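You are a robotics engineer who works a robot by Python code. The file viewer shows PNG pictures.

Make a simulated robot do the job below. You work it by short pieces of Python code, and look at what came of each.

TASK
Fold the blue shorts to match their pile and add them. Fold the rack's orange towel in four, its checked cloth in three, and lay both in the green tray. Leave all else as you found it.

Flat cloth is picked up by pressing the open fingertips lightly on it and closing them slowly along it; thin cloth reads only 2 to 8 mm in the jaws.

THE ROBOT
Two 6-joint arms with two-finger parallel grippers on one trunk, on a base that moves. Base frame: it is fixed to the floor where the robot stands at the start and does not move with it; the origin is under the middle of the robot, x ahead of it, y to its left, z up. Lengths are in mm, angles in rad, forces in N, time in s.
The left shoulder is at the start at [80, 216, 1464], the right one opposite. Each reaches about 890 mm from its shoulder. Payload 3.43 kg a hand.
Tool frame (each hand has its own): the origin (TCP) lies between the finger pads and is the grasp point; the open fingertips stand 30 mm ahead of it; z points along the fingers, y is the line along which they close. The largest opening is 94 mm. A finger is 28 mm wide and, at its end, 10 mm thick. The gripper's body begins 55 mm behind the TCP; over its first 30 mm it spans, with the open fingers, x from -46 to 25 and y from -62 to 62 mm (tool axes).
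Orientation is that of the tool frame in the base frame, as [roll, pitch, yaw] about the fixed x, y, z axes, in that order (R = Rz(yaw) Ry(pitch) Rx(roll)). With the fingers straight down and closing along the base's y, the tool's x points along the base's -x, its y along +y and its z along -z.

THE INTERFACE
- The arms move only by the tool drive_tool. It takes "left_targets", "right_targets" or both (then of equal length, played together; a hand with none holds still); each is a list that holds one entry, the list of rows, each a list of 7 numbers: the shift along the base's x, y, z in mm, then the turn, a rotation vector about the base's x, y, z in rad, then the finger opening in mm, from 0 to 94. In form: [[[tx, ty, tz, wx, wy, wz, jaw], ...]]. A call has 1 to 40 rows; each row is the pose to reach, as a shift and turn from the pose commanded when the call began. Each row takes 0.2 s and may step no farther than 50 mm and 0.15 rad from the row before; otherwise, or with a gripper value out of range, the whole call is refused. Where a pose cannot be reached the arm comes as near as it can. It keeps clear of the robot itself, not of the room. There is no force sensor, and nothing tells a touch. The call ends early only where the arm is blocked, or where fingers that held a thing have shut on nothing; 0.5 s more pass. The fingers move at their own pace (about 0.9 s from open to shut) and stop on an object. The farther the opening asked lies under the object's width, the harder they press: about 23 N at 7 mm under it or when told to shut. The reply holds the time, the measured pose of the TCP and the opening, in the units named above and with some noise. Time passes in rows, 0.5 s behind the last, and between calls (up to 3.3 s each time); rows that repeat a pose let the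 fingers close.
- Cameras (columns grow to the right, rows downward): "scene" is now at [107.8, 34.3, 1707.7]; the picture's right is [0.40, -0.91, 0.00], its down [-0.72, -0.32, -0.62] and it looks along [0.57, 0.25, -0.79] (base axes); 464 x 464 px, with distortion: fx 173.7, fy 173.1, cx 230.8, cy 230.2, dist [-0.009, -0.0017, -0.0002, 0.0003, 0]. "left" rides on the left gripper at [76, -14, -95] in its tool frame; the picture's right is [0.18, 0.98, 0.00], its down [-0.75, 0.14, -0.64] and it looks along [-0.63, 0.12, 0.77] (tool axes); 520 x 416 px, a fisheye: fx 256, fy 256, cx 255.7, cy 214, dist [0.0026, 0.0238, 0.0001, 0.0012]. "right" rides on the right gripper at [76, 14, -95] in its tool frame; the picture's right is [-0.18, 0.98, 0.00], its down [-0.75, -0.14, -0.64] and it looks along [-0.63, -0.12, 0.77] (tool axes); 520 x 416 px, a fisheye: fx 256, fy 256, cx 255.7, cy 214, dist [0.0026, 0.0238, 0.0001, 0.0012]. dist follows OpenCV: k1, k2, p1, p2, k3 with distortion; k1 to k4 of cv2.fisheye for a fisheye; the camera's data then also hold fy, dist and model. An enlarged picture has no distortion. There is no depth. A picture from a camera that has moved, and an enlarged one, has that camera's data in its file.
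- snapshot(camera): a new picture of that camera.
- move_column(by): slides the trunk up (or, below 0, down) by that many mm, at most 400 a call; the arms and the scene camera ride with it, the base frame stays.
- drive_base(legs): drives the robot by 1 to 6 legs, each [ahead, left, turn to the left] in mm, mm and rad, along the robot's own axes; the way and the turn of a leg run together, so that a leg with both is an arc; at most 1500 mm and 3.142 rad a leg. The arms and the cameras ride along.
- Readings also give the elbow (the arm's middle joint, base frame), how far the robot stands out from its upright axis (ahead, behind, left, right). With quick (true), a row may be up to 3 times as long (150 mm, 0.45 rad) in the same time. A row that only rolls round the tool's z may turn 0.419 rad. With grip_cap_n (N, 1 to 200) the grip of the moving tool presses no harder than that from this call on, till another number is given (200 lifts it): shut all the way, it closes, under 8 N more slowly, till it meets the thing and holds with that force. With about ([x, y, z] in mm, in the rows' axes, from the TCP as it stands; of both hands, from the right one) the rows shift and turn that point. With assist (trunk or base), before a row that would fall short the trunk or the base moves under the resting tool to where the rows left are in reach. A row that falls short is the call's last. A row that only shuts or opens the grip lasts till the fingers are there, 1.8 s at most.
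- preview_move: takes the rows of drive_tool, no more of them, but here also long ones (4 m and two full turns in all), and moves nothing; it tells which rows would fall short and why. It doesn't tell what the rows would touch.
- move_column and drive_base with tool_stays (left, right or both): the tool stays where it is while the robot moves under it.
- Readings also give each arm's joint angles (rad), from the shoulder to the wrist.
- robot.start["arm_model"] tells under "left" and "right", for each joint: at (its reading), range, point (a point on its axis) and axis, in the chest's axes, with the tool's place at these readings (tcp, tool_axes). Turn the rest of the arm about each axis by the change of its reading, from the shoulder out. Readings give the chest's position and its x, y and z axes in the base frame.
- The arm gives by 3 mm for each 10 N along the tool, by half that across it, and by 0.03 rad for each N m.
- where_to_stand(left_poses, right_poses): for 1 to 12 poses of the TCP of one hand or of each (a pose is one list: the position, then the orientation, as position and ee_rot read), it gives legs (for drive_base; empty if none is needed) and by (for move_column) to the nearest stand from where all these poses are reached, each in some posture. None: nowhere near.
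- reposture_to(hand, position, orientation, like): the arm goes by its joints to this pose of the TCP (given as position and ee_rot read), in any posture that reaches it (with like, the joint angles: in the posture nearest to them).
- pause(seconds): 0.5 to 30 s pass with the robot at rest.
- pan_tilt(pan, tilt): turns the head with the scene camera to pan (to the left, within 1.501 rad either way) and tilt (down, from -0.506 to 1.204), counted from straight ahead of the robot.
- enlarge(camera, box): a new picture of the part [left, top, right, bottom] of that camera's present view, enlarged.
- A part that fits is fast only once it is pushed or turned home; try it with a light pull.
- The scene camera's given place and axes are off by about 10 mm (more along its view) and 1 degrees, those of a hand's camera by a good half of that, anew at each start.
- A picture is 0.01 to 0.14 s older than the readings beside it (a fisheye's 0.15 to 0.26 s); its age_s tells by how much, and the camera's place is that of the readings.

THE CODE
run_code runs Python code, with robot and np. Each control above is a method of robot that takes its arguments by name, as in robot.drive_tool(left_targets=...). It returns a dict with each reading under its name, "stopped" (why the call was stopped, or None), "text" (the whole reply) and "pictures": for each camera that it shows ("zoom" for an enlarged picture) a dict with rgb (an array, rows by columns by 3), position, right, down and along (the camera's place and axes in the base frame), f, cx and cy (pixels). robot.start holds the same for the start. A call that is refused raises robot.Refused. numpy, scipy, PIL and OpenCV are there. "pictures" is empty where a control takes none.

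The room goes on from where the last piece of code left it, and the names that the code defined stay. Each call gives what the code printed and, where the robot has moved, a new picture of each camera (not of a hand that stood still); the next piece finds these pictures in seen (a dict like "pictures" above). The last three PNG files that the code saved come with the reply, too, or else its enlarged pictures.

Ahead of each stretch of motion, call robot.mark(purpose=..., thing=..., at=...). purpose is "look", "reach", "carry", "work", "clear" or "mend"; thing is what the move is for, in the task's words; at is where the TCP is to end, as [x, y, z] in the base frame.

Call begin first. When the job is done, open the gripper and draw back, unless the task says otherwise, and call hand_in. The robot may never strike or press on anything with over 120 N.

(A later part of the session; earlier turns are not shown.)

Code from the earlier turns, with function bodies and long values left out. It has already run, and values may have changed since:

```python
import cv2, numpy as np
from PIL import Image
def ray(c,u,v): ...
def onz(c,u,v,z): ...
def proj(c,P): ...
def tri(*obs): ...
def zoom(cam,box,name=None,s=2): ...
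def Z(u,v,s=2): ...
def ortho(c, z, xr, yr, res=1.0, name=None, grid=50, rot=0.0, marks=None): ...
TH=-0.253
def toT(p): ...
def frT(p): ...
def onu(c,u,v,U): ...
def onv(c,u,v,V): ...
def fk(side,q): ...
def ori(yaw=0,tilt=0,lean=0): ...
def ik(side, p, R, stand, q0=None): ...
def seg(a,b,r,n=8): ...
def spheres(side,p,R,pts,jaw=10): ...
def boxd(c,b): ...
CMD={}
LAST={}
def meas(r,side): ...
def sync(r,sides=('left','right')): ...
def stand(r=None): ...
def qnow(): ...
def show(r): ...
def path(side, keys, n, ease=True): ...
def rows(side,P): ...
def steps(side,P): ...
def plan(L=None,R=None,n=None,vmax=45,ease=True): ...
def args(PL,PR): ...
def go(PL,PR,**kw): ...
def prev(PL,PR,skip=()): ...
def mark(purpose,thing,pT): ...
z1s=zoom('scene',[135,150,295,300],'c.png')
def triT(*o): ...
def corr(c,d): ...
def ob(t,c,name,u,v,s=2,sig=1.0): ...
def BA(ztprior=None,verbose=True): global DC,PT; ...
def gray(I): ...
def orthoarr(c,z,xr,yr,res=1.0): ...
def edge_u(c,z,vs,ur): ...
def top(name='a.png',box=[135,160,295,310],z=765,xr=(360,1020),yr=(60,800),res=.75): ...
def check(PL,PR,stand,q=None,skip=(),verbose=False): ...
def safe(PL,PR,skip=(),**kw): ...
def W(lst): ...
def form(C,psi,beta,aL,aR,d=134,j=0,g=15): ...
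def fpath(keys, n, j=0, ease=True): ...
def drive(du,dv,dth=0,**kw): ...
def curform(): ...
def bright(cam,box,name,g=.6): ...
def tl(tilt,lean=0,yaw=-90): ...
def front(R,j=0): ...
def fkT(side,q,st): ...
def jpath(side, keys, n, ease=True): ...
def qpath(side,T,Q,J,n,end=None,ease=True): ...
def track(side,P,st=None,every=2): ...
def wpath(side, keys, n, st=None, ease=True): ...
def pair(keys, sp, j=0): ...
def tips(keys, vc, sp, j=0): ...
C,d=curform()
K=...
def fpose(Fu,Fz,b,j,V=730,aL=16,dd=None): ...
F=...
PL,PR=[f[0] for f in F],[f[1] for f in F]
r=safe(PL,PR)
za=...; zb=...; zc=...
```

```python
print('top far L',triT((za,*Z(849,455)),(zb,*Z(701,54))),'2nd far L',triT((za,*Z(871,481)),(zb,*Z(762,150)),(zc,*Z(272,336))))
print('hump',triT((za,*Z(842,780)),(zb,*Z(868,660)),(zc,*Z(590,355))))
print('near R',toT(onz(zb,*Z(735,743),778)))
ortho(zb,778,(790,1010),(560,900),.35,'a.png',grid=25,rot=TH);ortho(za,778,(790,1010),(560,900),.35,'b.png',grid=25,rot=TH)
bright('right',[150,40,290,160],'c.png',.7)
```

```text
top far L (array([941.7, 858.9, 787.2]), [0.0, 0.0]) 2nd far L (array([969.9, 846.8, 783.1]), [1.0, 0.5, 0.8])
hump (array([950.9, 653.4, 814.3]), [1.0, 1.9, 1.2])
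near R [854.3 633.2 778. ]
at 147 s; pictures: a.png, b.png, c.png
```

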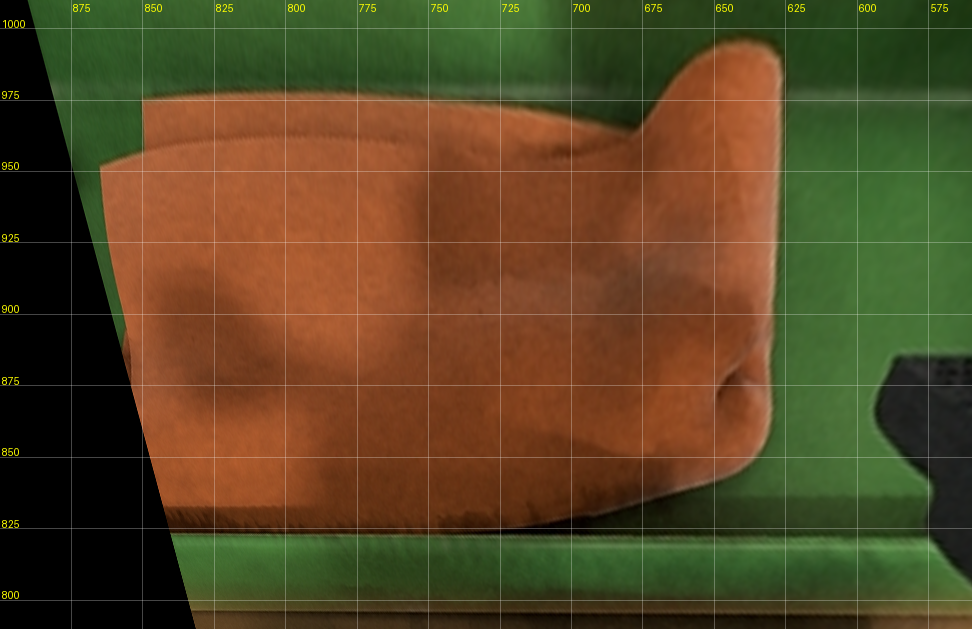

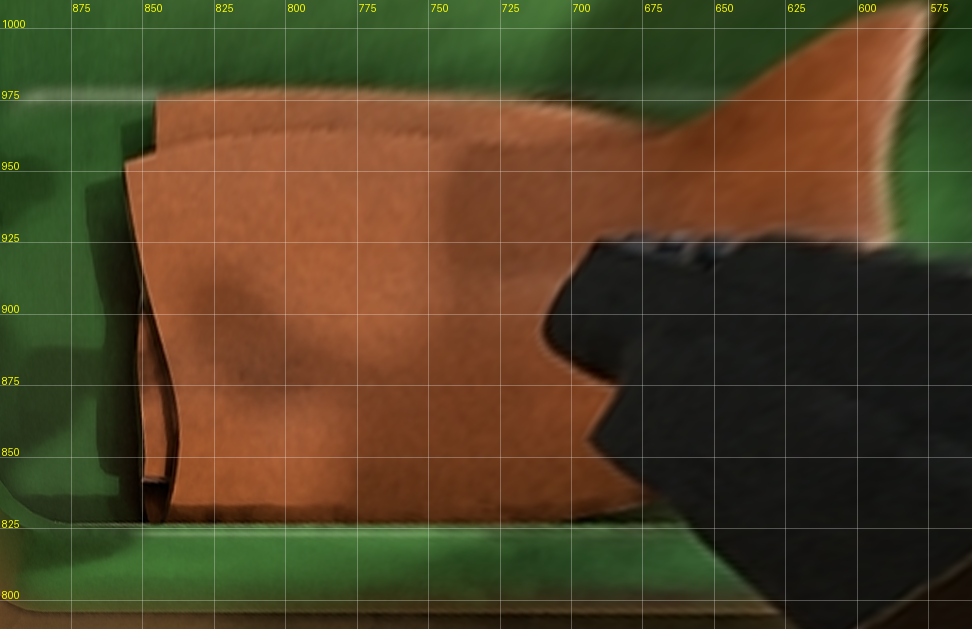

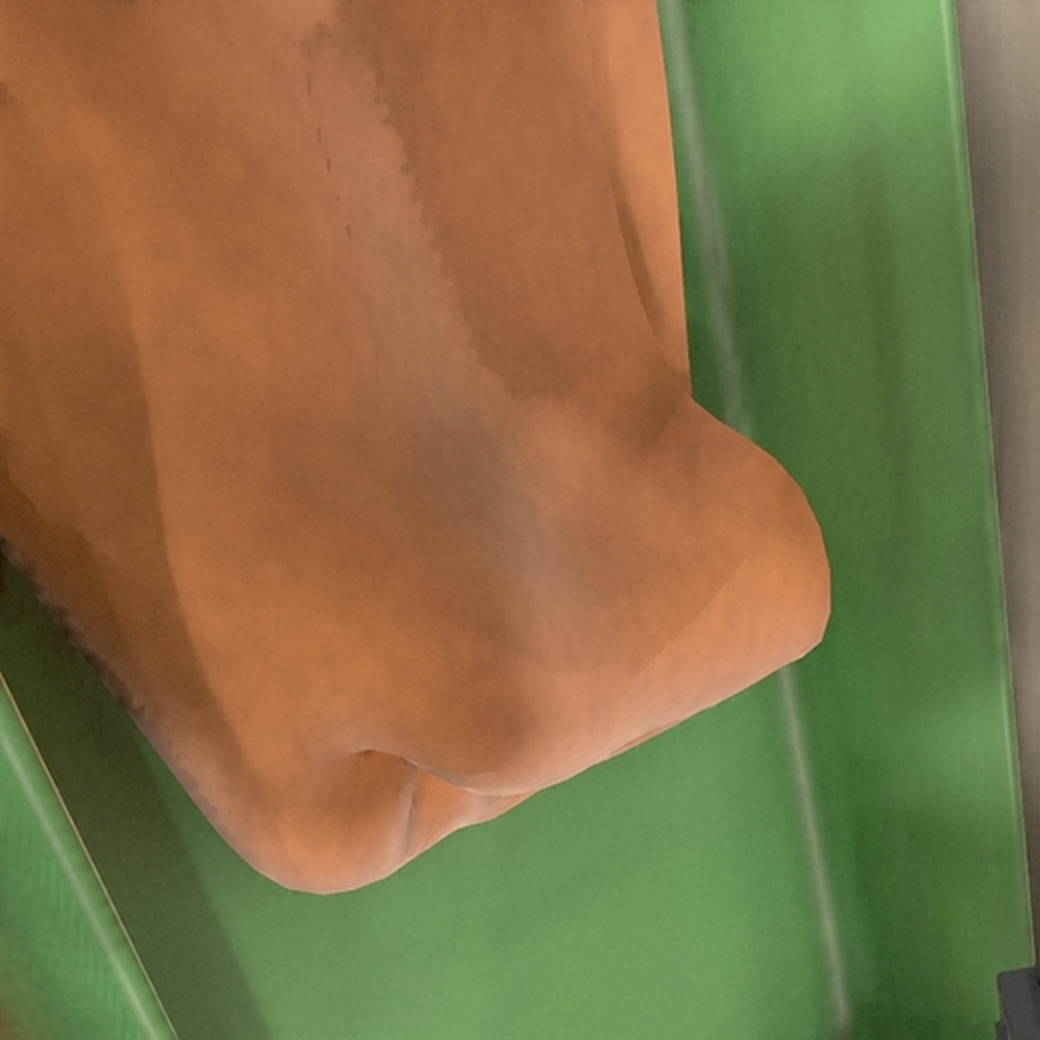

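```python
mark('work','orange towel',[918,648,805])
r=robot.move_column(by=-50);sync(r);show(r)
def tcp(tip,R): return np.array(tip,float)-30*R[:,2]
Ra=tl(45,4)
PL,PR=plan(None,[(.55,tcp([935,660,842],Ra),Ra,0),(.8,tcp([940,654,800],Ra),Ra,0),(1,tcp([941,648,783],Ra),Ra,0)],n=9)
PR+=W([(tcp([941,648,783],Ra),Ra,0),(tcp([938,648,800],Ra),Ra,5),(tcp([925,646,830],tl(48,2)),tl(48,2),15),(tcp([895,643,862],tl(53)),tl(53),25),(tcp([858,642,885],tl(58)),tl(58),35)])
print(steps('right',PR))
r=safe(None,PR)
if r: zb=bright('right',[100,0,380,240],'b.png',.7);zc=bright('scene',[190,170,280,260],'c.png',.8)
```

```text
left [792.8 819.9 875.3] err [0. 0. 0.] rot err [0. 0. 0.] w 40.4
right [791.8 642.1 875.2] err [0. 0. 0.] rot err [0. 0. 0.] w 40.0
t 147.7 stand [1.69084e+02 6.70364e+02 1.00000e-02 1.31390e+03] stopped None
(np.float64(43.77589904604054), 0.09398474235312093)
  near: {('left', 'shelf'): (31, 'cam', 0), ('L', 'R'): (46, 'body-cam', 1), ('right', 'check'): (32, 'fore', 4), ('right', 'tray'): (12, 'body', 9), ('right', 'pile'): (22, 'body', 9)}
rows 14 every row is in reach
left [793.4 820.1 874.1] err [ 0.6  0.2 -1.2] rot err [ 0.     0.001 -0.   ] w 40.4
right [833.  642.1 899.4] err [ 0.4  0.1 -1.5] rot err [ 0.002  0.002 -0.004] w 34.6
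t 151.0 stand [1.70368e+02 6.70592e+02 1.00000e-02 1.31390e+03] stopped None
["right joints allow a turn about the tool's z of: [0.873, -5.061]"]
at 151 s; pictures: scene, right, left, b.png, c.png
```

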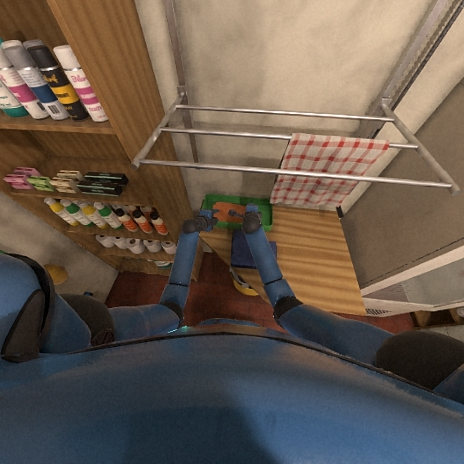

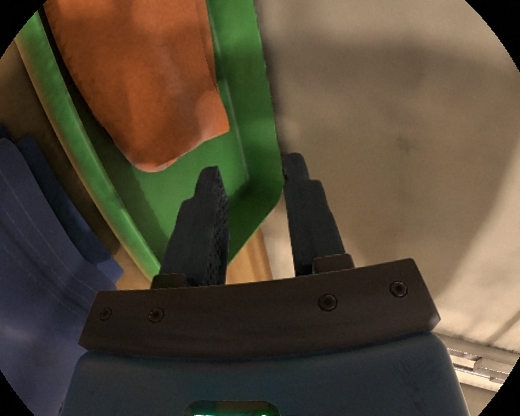

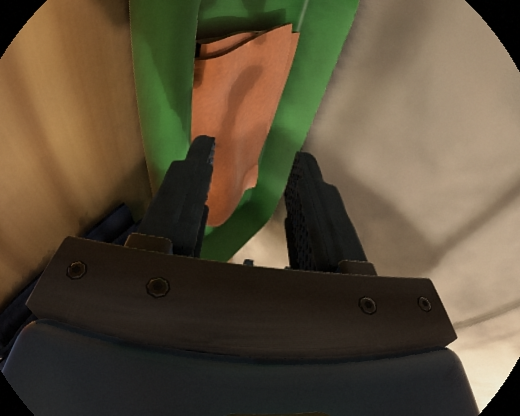

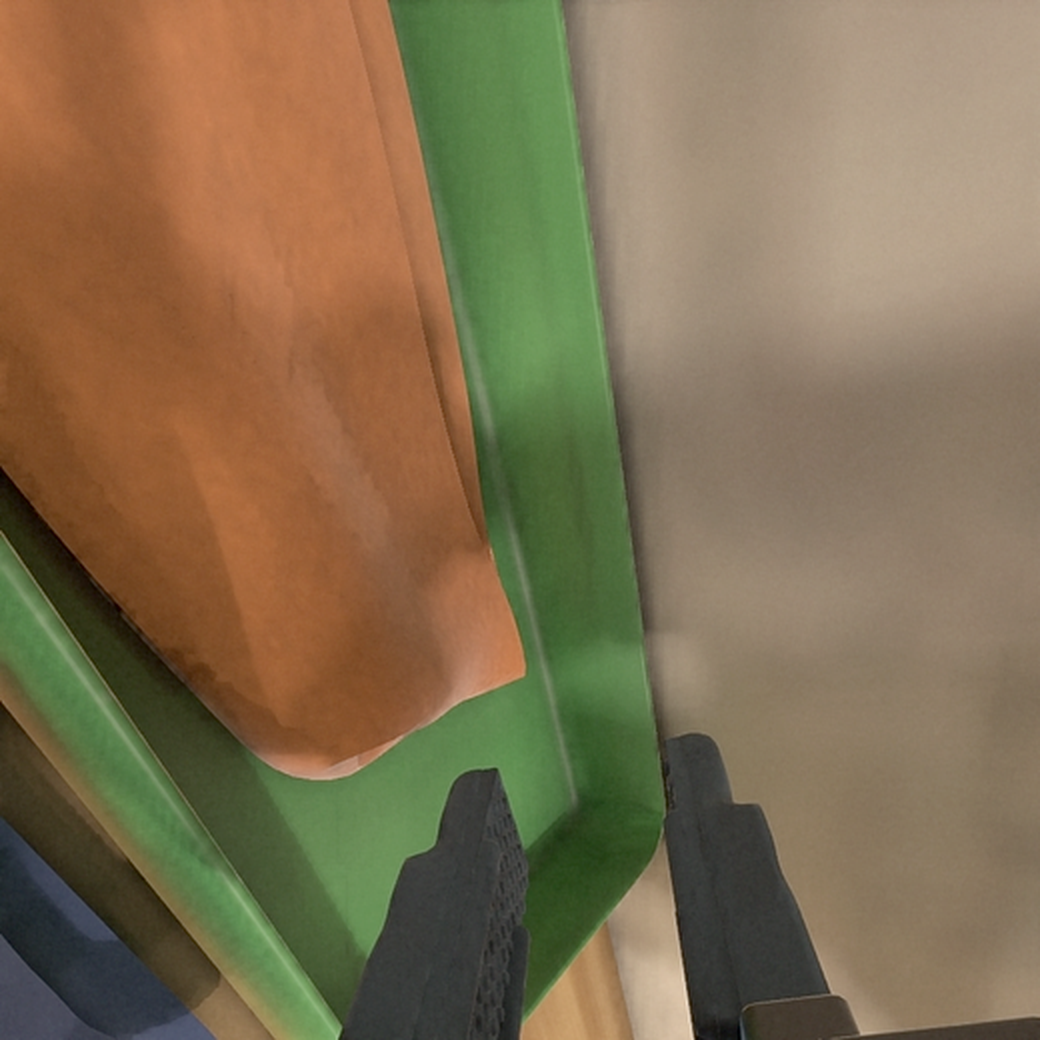

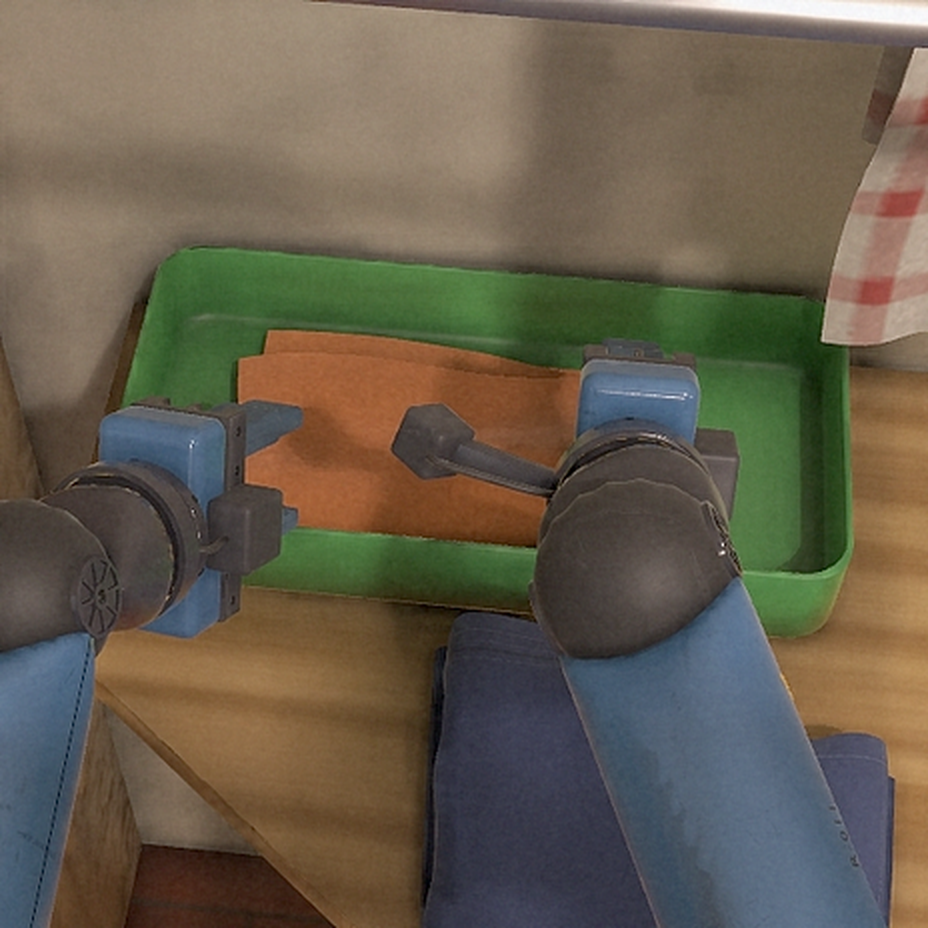

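```python
mark('reach','checked cloth',[590,590,925])
PL,PR=plan([(1,[805,790,925],tl(68,-4),50)],[(1,[812,600,925],tl(68,0),50)])
r=safe(PL,PR)
if r:
    zk5=corr(zoom('scene',[262,120,402,230],'b.png'),DC['scene'])
    r=drive(-222,-200,-0.008)
    zc=bright('scene',[195,105,305,205],'c.png',.9)
```

```text
near: {('L', 'R'): (49, 'body-cam', 1)}
rows 3 every row is in reach
left [804.7 790.4 924.2] err [-0.3  0.4 -0.8] rot err [ 0.003  0.006 -0.007] w 50.4
right [813.6 600.5 923.6] err [ 1.6  0.5 -1.4] rot err [ 0.005 -0.002 -0.002] w 49.6
t 153.3 stand [1.69496e+02 6.70367e+02 1.00000e-02 1.31390e+03] stopped None
["left joints allow a turn about the tool's z of: [1.571, -4.189]", "right joints allow a turn about the tool's z of: [0.873, -5.061]"]
left [583.6 587.3 923.3] err [0. 0. 0.] rot err [0. 0. 0.] w 50.4
right [590.2 397.1 923.4] err [0. 0. 0.] rot err [0. 0. 0.] w 49.6
t 155.8 stand [-5.25390e+01  4.75279e+02 -1.00000e-02  1.31390e+03] stopped None
at 156 s; pictures: scene, right, left, b.png, c.png
```

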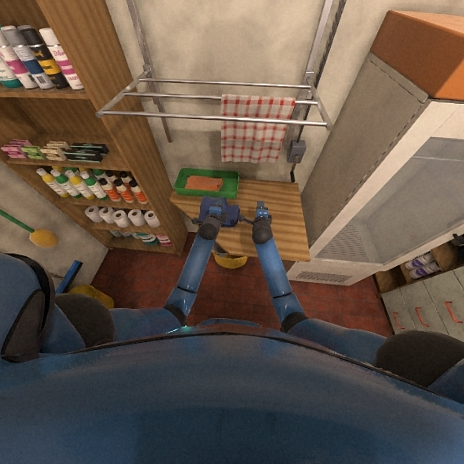

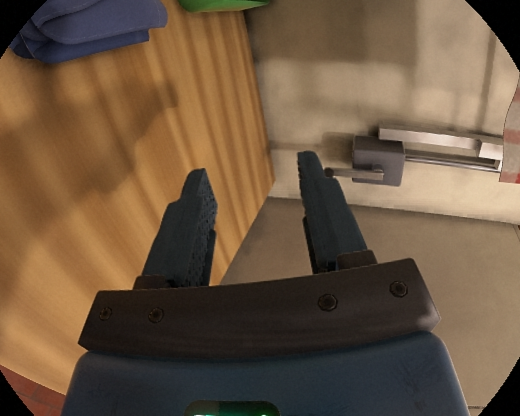

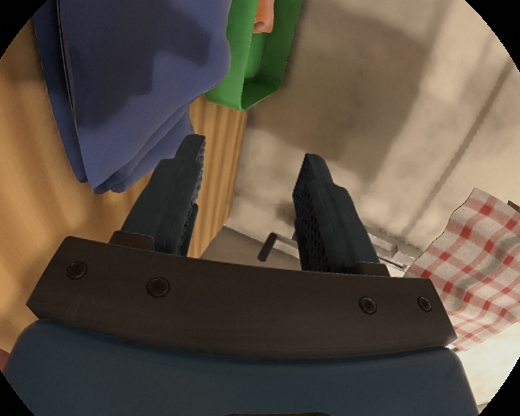

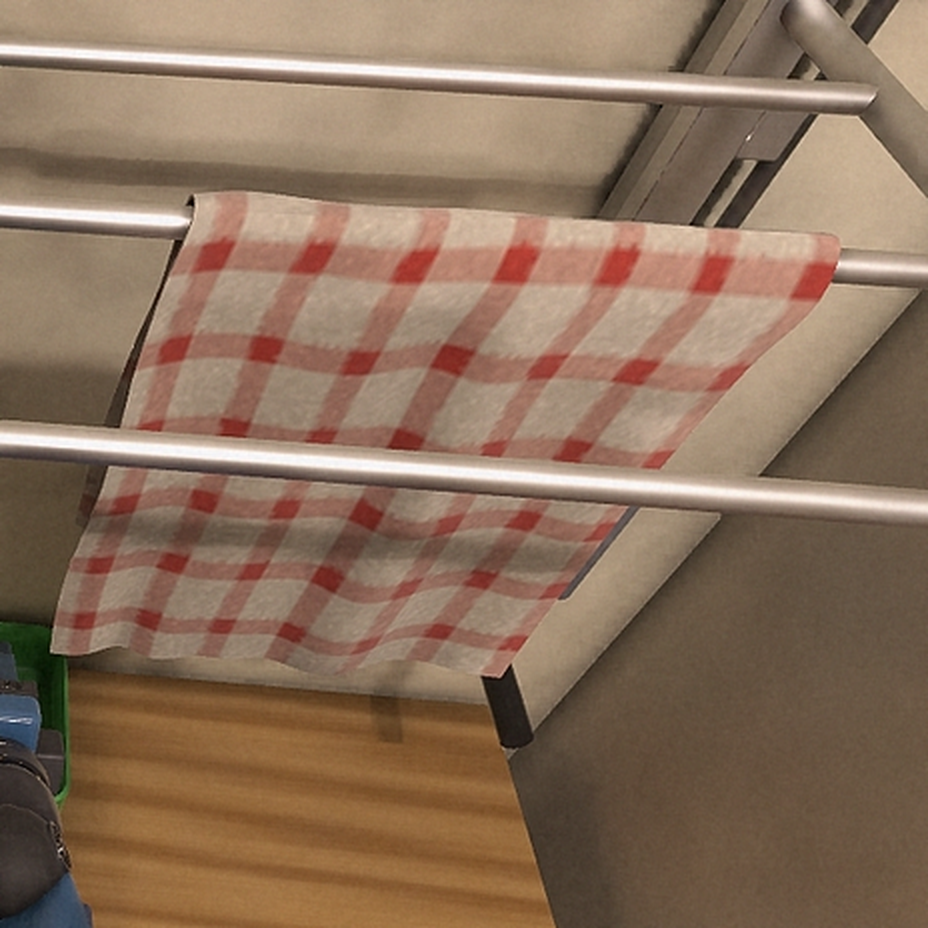

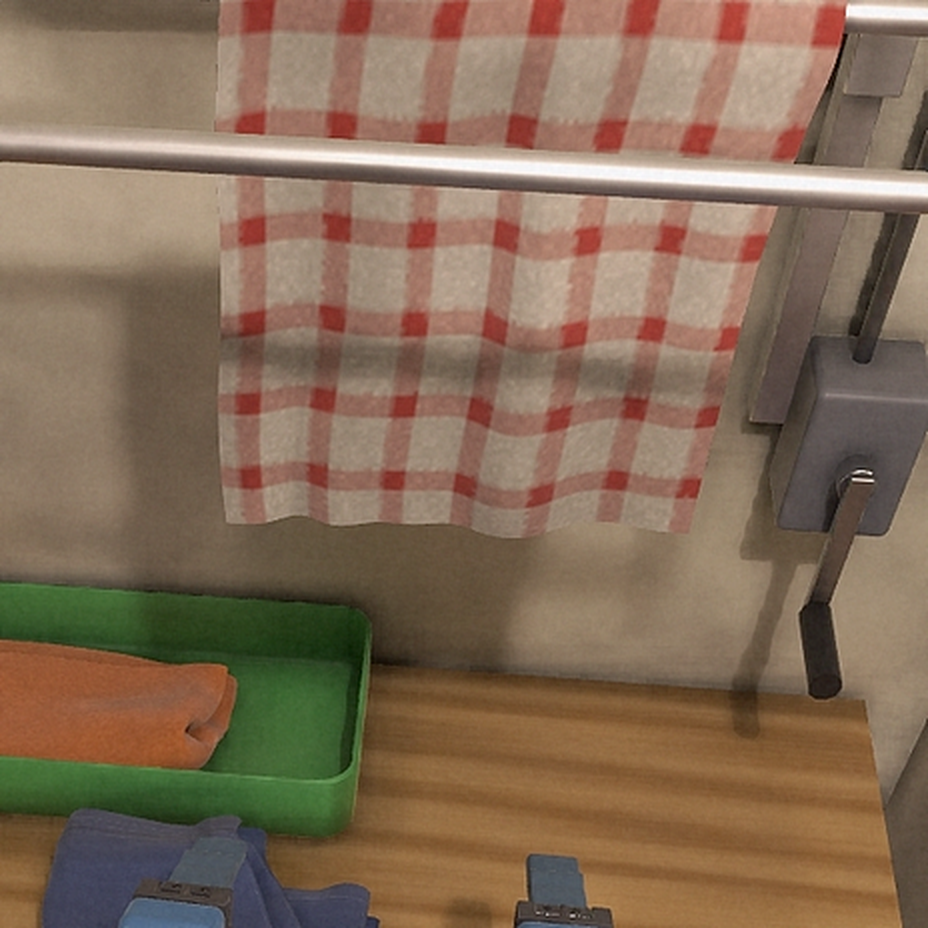

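```python
z1c=corr(z1s,DC['scene'])
print('L',triT((zc,*Z(227,523)),(zk5,*Z(51,653)),(z1c,*Z(246,267))),'R',triT((zc,*Z(689,533)),(zk5,*Z(502,678)),(z1c,*Z(569,284))))
print('rail1',triT((zc,*Z(464,168)),(zc,*Z(464,168)))[0] if False else [onu(zc,*Z(464,168),U) for U in (578,584)])
gl2=[0,0.2,0,1.2,0,1,-1.5];gr2=[0,0.2,0,1.2,0,1,1.5]
PL,QL=wpath('left',[(1,[662,568,1025],tl(130),54,gl2)],12);PR,QR=wpath('right',[(1,[656,369,1025],tl(130),54,gr2)],12)
print(steps('left',PL),steps('right',PR),QL[[0,5,-1]].round(2),QR[[0,5,-1]].round(2))
mark('reach','checked cloth',[662,568,1025])
r=safe(PL,PR)
if r: S6=dict(seen);za=bright('left',[210,70,420,270],'a.png',.8);zb=bright('right',[210,30,420,230],'b.png',.8);zc2=bright('scene',[205,110,295,200],'c.png',.9)
```

```text
L (array([ 707.3,  587.1, 1093.9]), [1.0, 0.5, 0.8]) R (array([ 704.3,  352.3, 1107. ]), [0.3, 0.3, 0.0])
rail1 [array([ 578. ,  482.4, 1325.3]), array([ 584. ,  482.3, 1322.6])]
(np.float64(13.215278261320975), 0.11648745232223642) (np.float64(12.64519724358297), 0.11909888598628729) [[-0.21  0.06  0.    1.75 -0.18 -0.57 -1.36]
 [-0.18  0.13  0.    1.48  0.01  0.15 -1.6 ]
 [-0.24  0.45  0.    0.88  0.23  0.97 -1.87]] [[-0.34  0.12  0.    1.68 -0.49 -0.63  2.09]
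 [-0.21  0.15  0.    1.48 -0.16  0.11  1.71]
 [-0.24  0.43  0.    0.91  0.22  0.95  1.3 ]]
  near: {}
rows 12 every row is in reach
left [ 661.1  566.7 1025.8] err [-0.9 -1.3  0.8] rot err [-0.003  0.     0.   ] w 53.6
right [ 654.8  367.2 1025.8] err [-1.2 -1.8  0.8] rot err [ 0.    -0.002  0.003] w 52.6
t 158.6 stand [-5.35190e+01  4.73476e+02 -1.00000e-02  1.31390e+03] stopped None
["left joints allow a turn about the tool's z of: [1.047, -4.887]", "right joints allow a turn about the tool's z of: [1.571, -4.189]"]
at 159 s; pictures: scene, right, left, a.png, b.png, c.png
```

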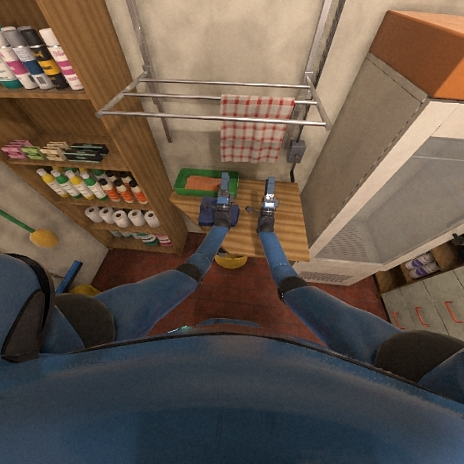

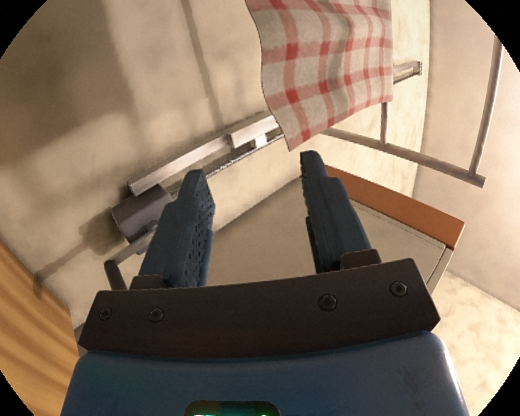

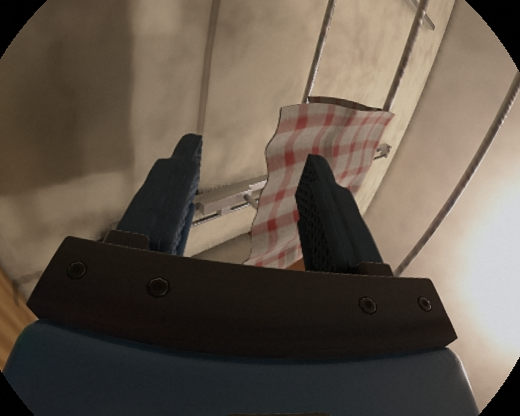

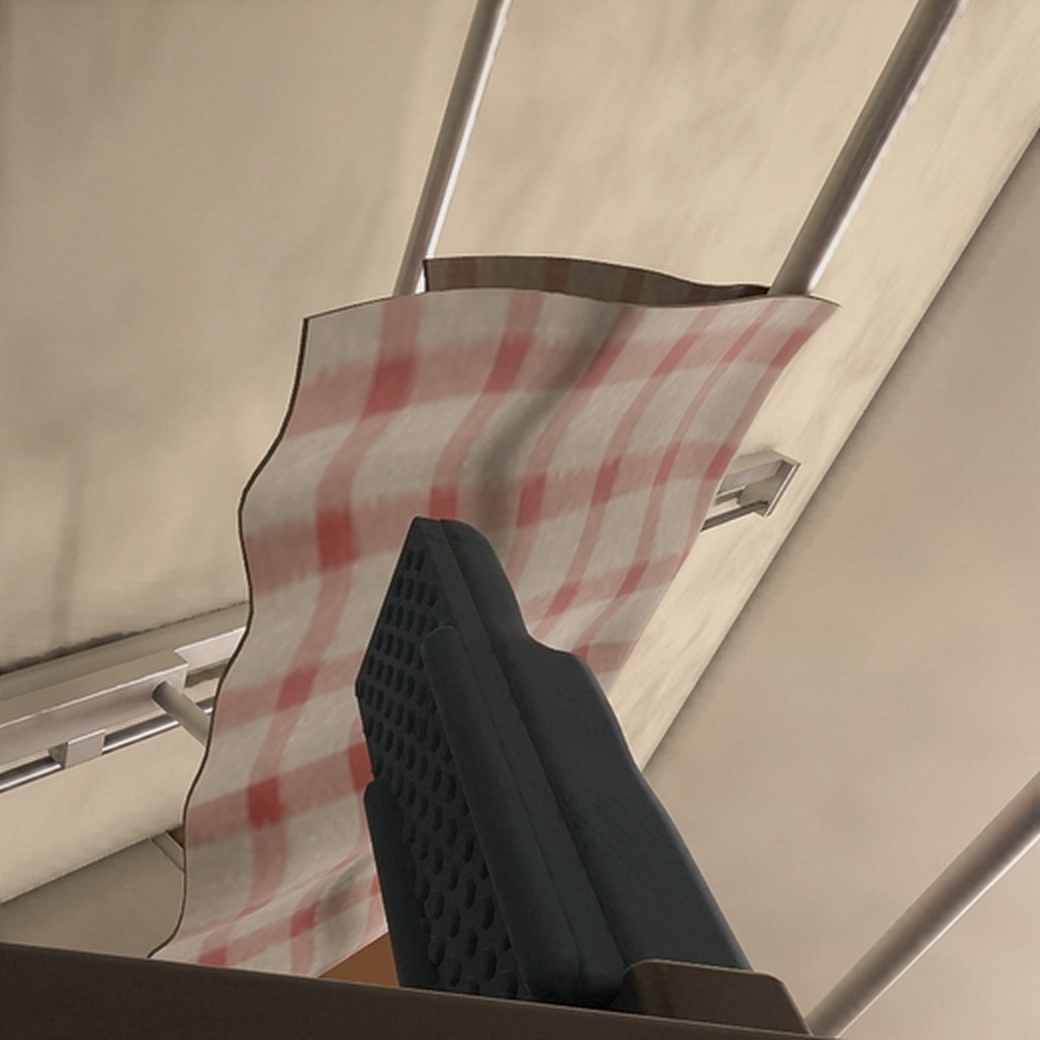

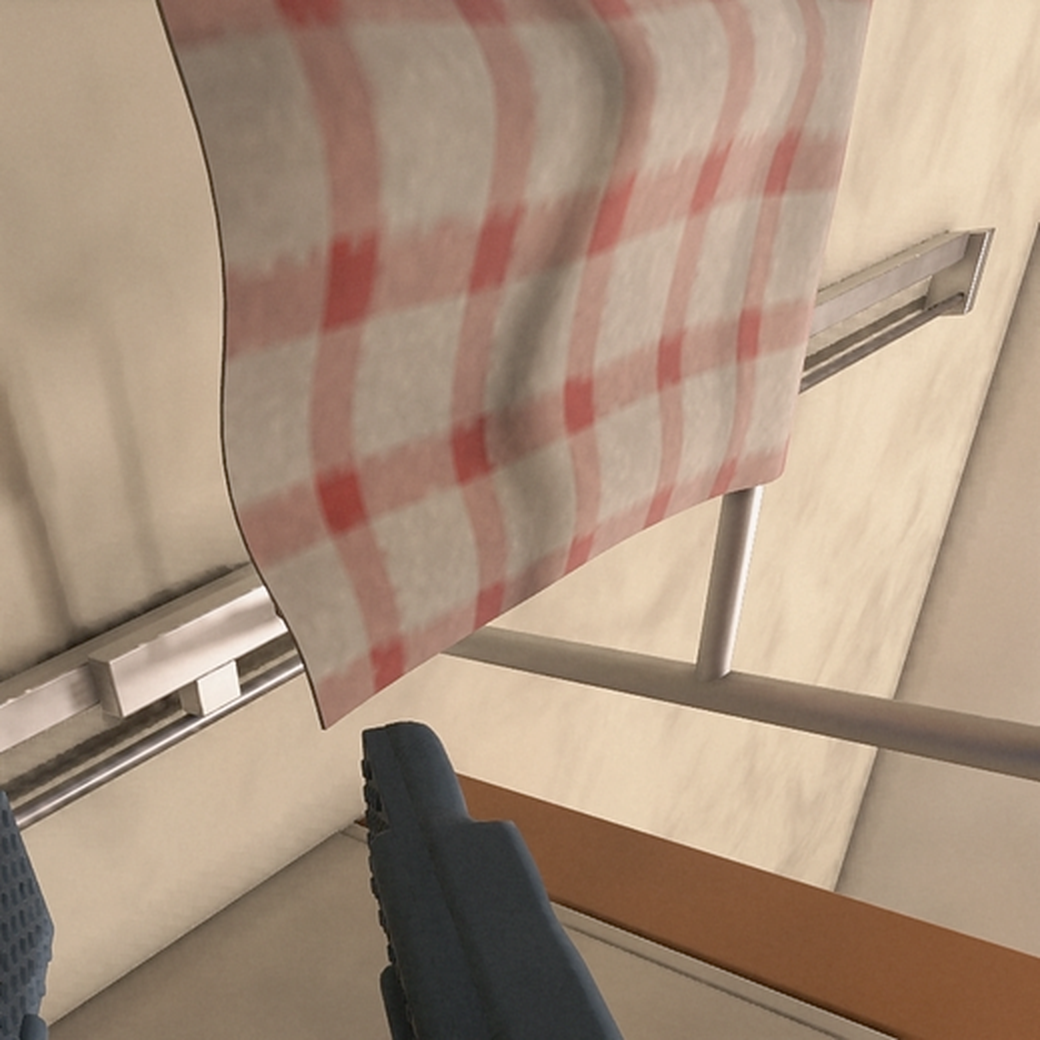

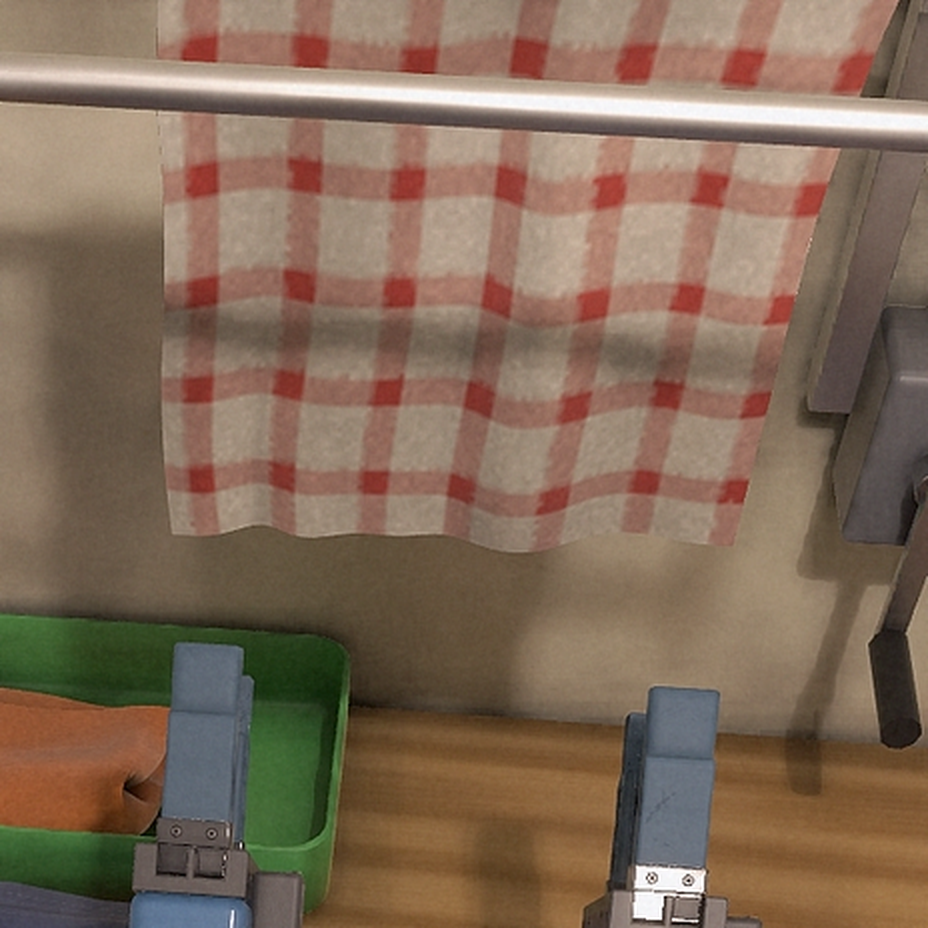

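```python
import inspect
for c in ('scene','left','right'):
    s=robot.snapshot(camera=c)
    p=s['pictures'][c]
    im=np.clip((p['rgb']/255.)**0.75*255,0,255).astype(np.uint8)
    Image.fromarray(im).resize((im.shape[1]*2,im.shape[0]*2),Image.LANCZOS).save(c+'_now.png')
print(s['text'])
print(triT((zc2,*Z(172,534)),(za,*Z(305,319))), triT((zc2,*Z(734,546)),(zb,*Z(326,728))))
```

```text
taken
(array([ 712.4,  588.7, 1089.3]), [0.2, 0.2]) (array([ 707.2,  351.9, 1104.7]), [0.2, 0.2])
at 159 s; pictures: scene_now.png, left_now.png, right_now.png
```

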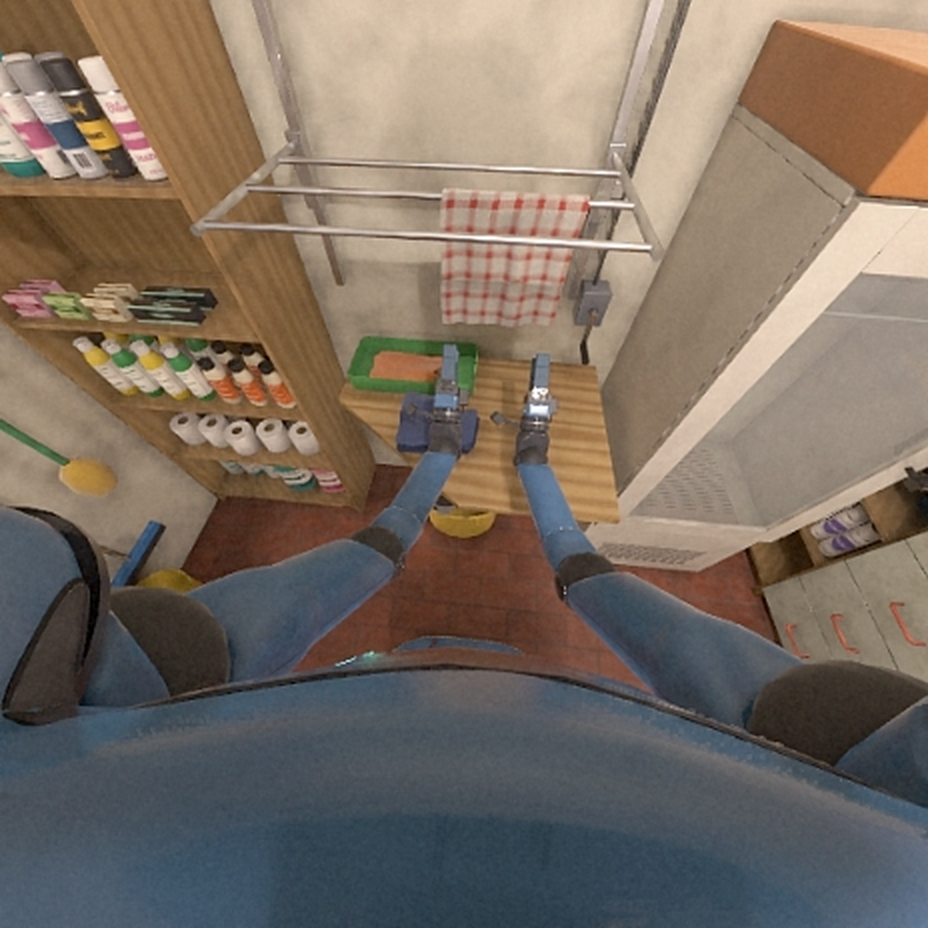

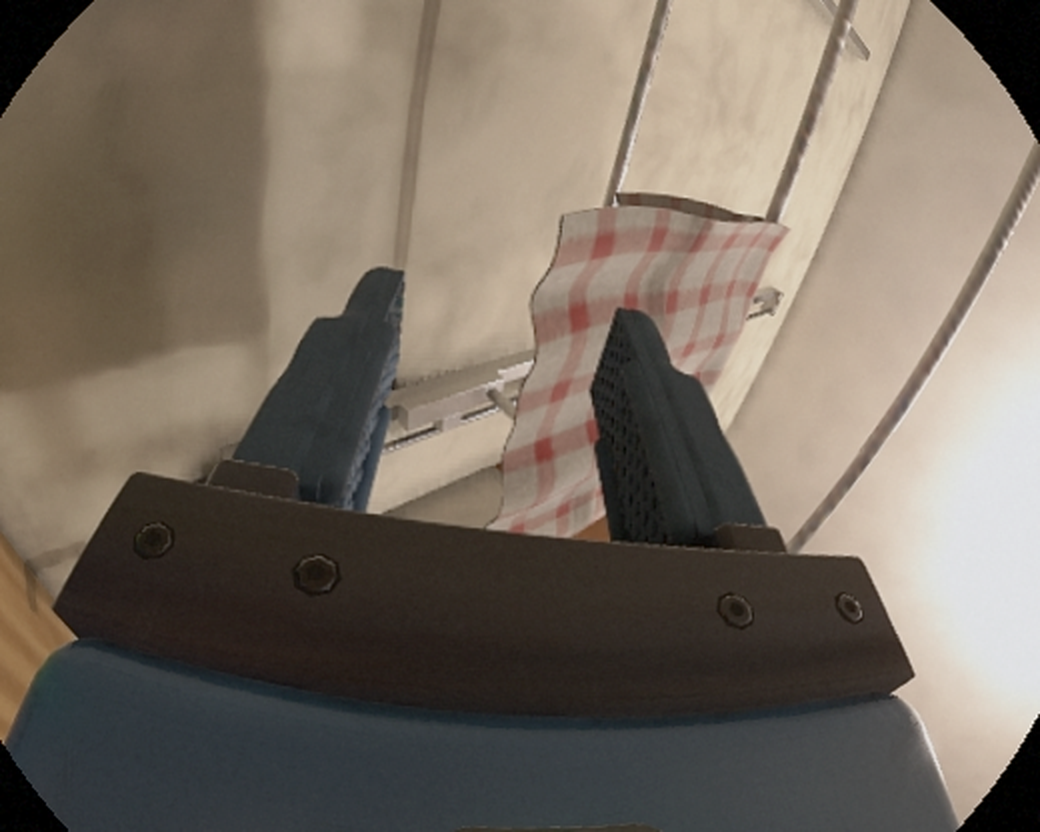

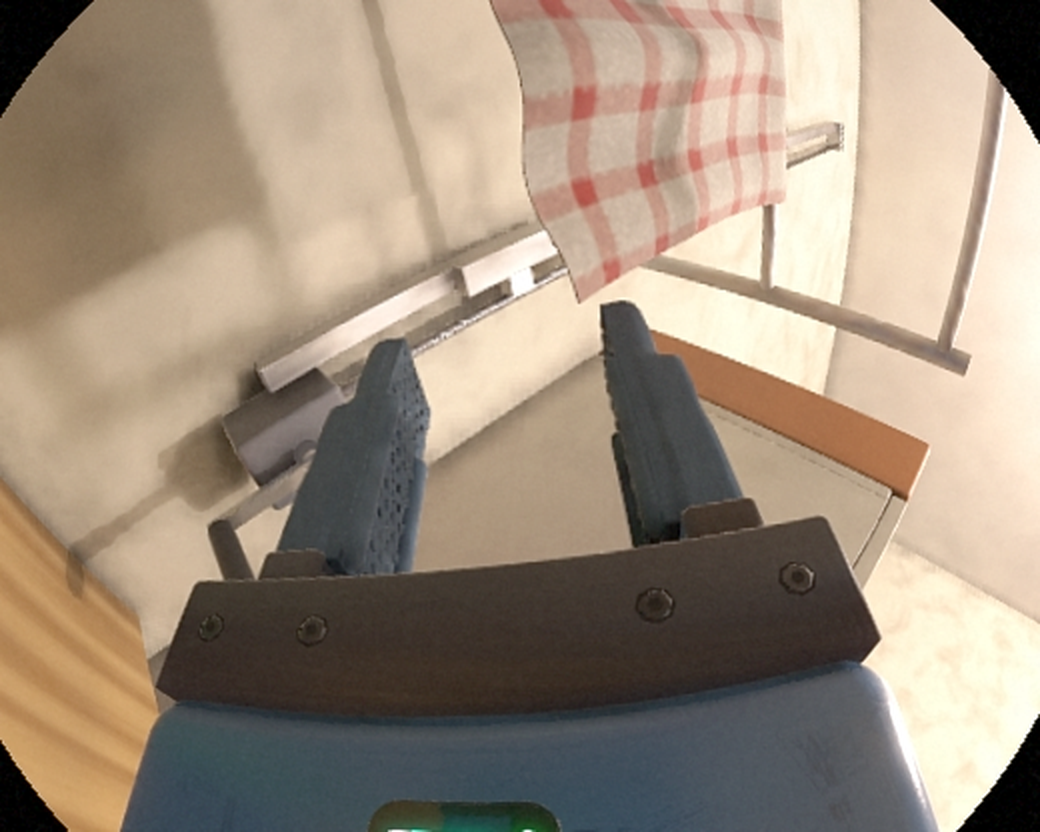

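```python
sync(LAST['r'])
gL=[688,572,1095];gR=[688,368,1109]
mark('reach','checked cloth',gL)
PL,PR=plan([(1,gL,tl(130),54)],[(1,gR,tl(130),54)],n=4)
PL=PL+W([(gL,tl(130),0)]);PR=PR+W([(gR,tl(130),0)])
print(steps('left',PL),steps('right',PR))
r=safe(PL,PR,skip=('check',))
```

```text
(np.float64(21.692149858118057), 0.0008817002839787444) (np.float64(26.102924107584514), 0.0010521279365080713)
  near: {}
rows 5 every row is in reach
left [ 688.1  572.1 1095. ] err [0.1 0.1 0. ] rot err [0.005 0.003 0.   ] w 2.0
right [ 688.2  368.2 1108.4] err [ 0.2  0.2 -0.6] rot err [ 0.     0.001 -0.006] w 6.2
t 160.9 stand [-5.38100e+01  4.73401e+02 -1.00000e-02  1.31390e+03] stopped None
["left joints allow a turn about the tool's z of: [1.047, -4.887]", "right joints allow a turn about the tool's z of: [1.745, -4.189]"]
at 161 s; pictures: scene, right, left
```

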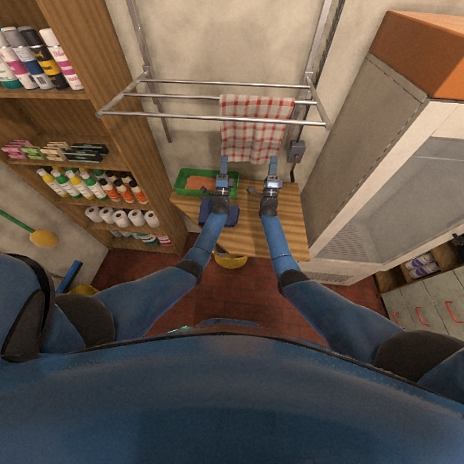

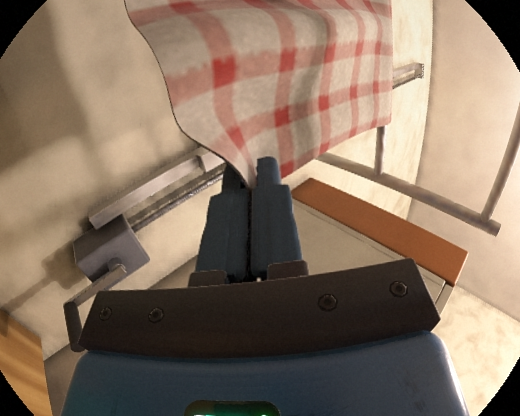

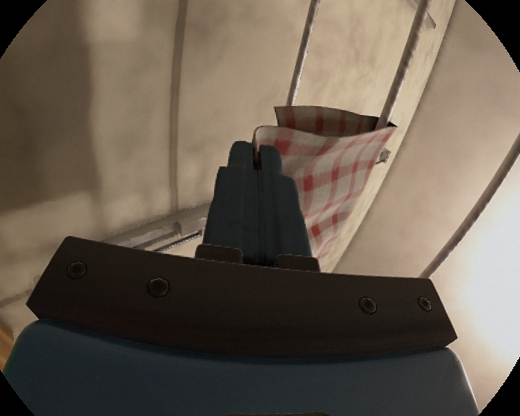

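```python
za=bright('left',[190,90,330,230],'a.png',.6)
zb=bright('right',[180,110,320,250],'b.png',.6)
zc2=bright('scene',[200,85,310,195],'c.png',.7)
print(robot.snapshot(camera='right').keys())
```

```text
dict_keys(['stopped', 'text', 'taken', 'pictures'])
at 162 s; pictures: a.png, b.png, c.png
```

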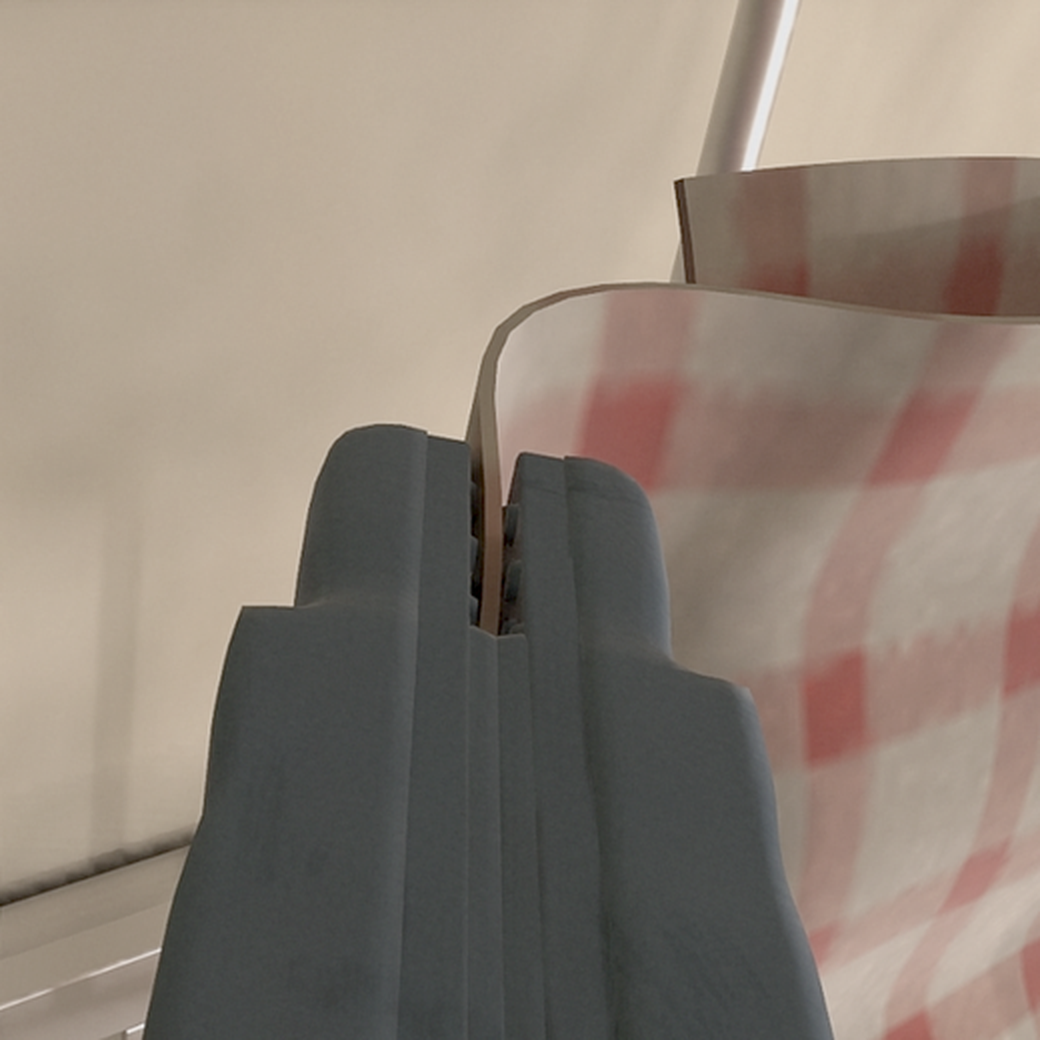

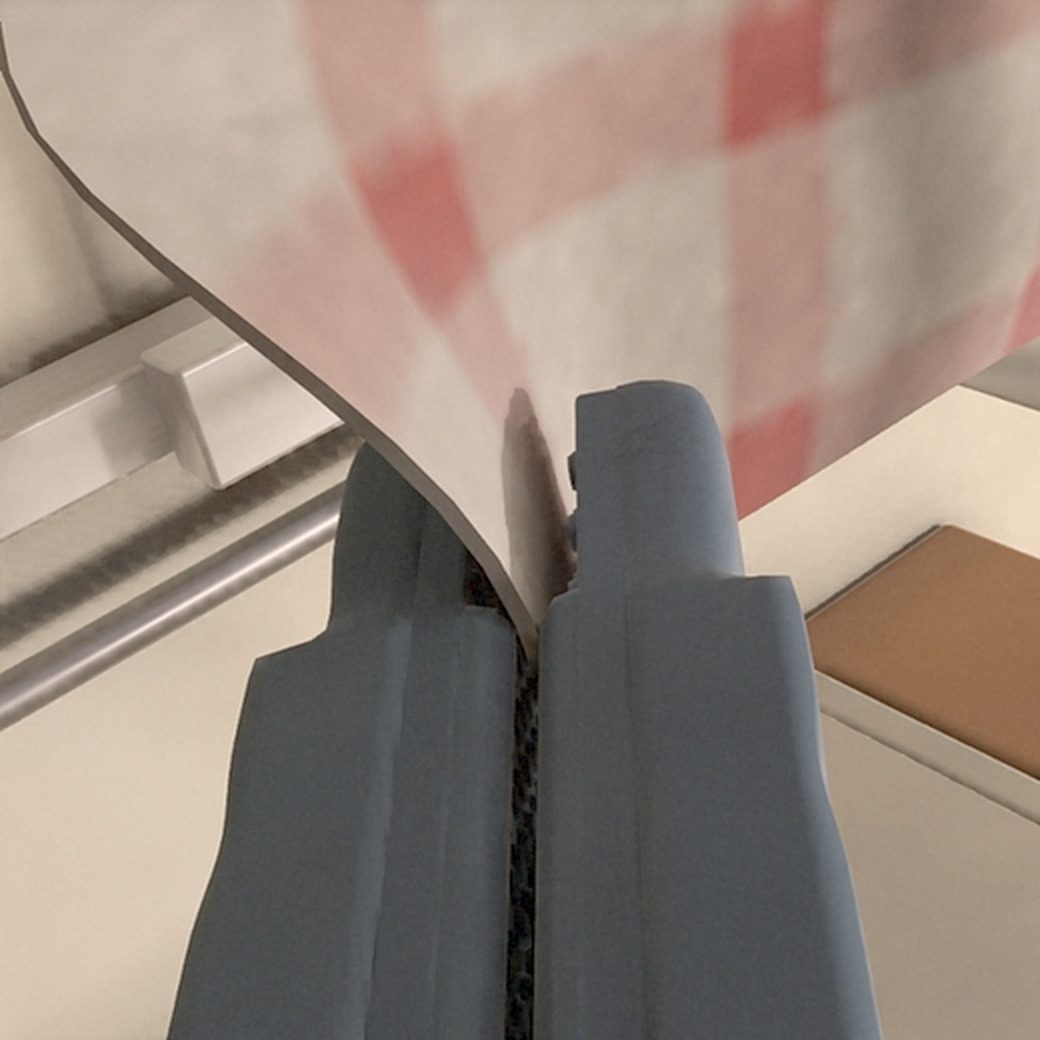

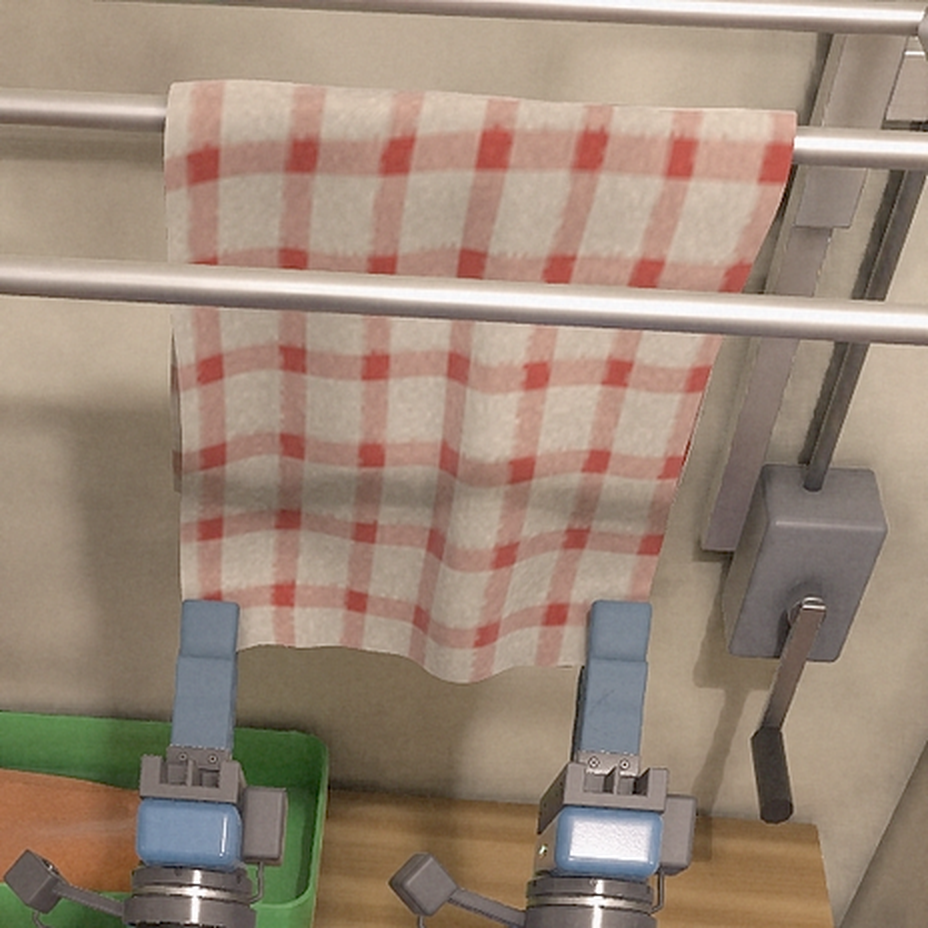

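```python
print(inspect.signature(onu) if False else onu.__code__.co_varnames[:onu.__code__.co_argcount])
for px in [(165,110),(796,145),(205,160),(777,163),(303,155),(680,158)]:
    print(px,np.round(onu(zc2,*Z(*px),707),1))
print(qnow())
for s in ('left','right'):
    q,e,pts=ik(s,CMD[s][0],CMD[s][1],stand(),qnow()[s]);print(s,np.round(pts))
```

```text
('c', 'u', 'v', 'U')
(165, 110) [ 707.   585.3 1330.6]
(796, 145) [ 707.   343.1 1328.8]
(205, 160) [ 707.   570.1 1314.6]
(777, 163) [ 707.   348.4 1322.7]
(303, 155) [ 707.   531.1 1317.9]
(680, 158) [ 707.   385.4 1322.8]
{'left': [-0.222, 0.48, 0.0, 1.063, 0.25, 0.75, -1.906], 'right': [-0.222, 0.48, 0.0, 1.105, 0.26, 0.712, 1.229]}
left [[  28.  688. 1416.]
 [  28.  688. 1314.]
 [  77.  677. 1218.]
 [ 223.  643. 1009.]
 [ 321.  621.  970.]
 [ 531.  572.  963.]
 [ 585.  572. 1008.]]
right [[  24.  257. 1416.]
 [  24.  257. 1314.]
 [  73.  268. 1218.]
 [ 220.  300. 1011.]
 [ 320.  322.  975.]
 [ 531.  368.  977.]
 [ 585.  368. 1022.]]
at 162 s; pictures: none, as the robot has not moved
```

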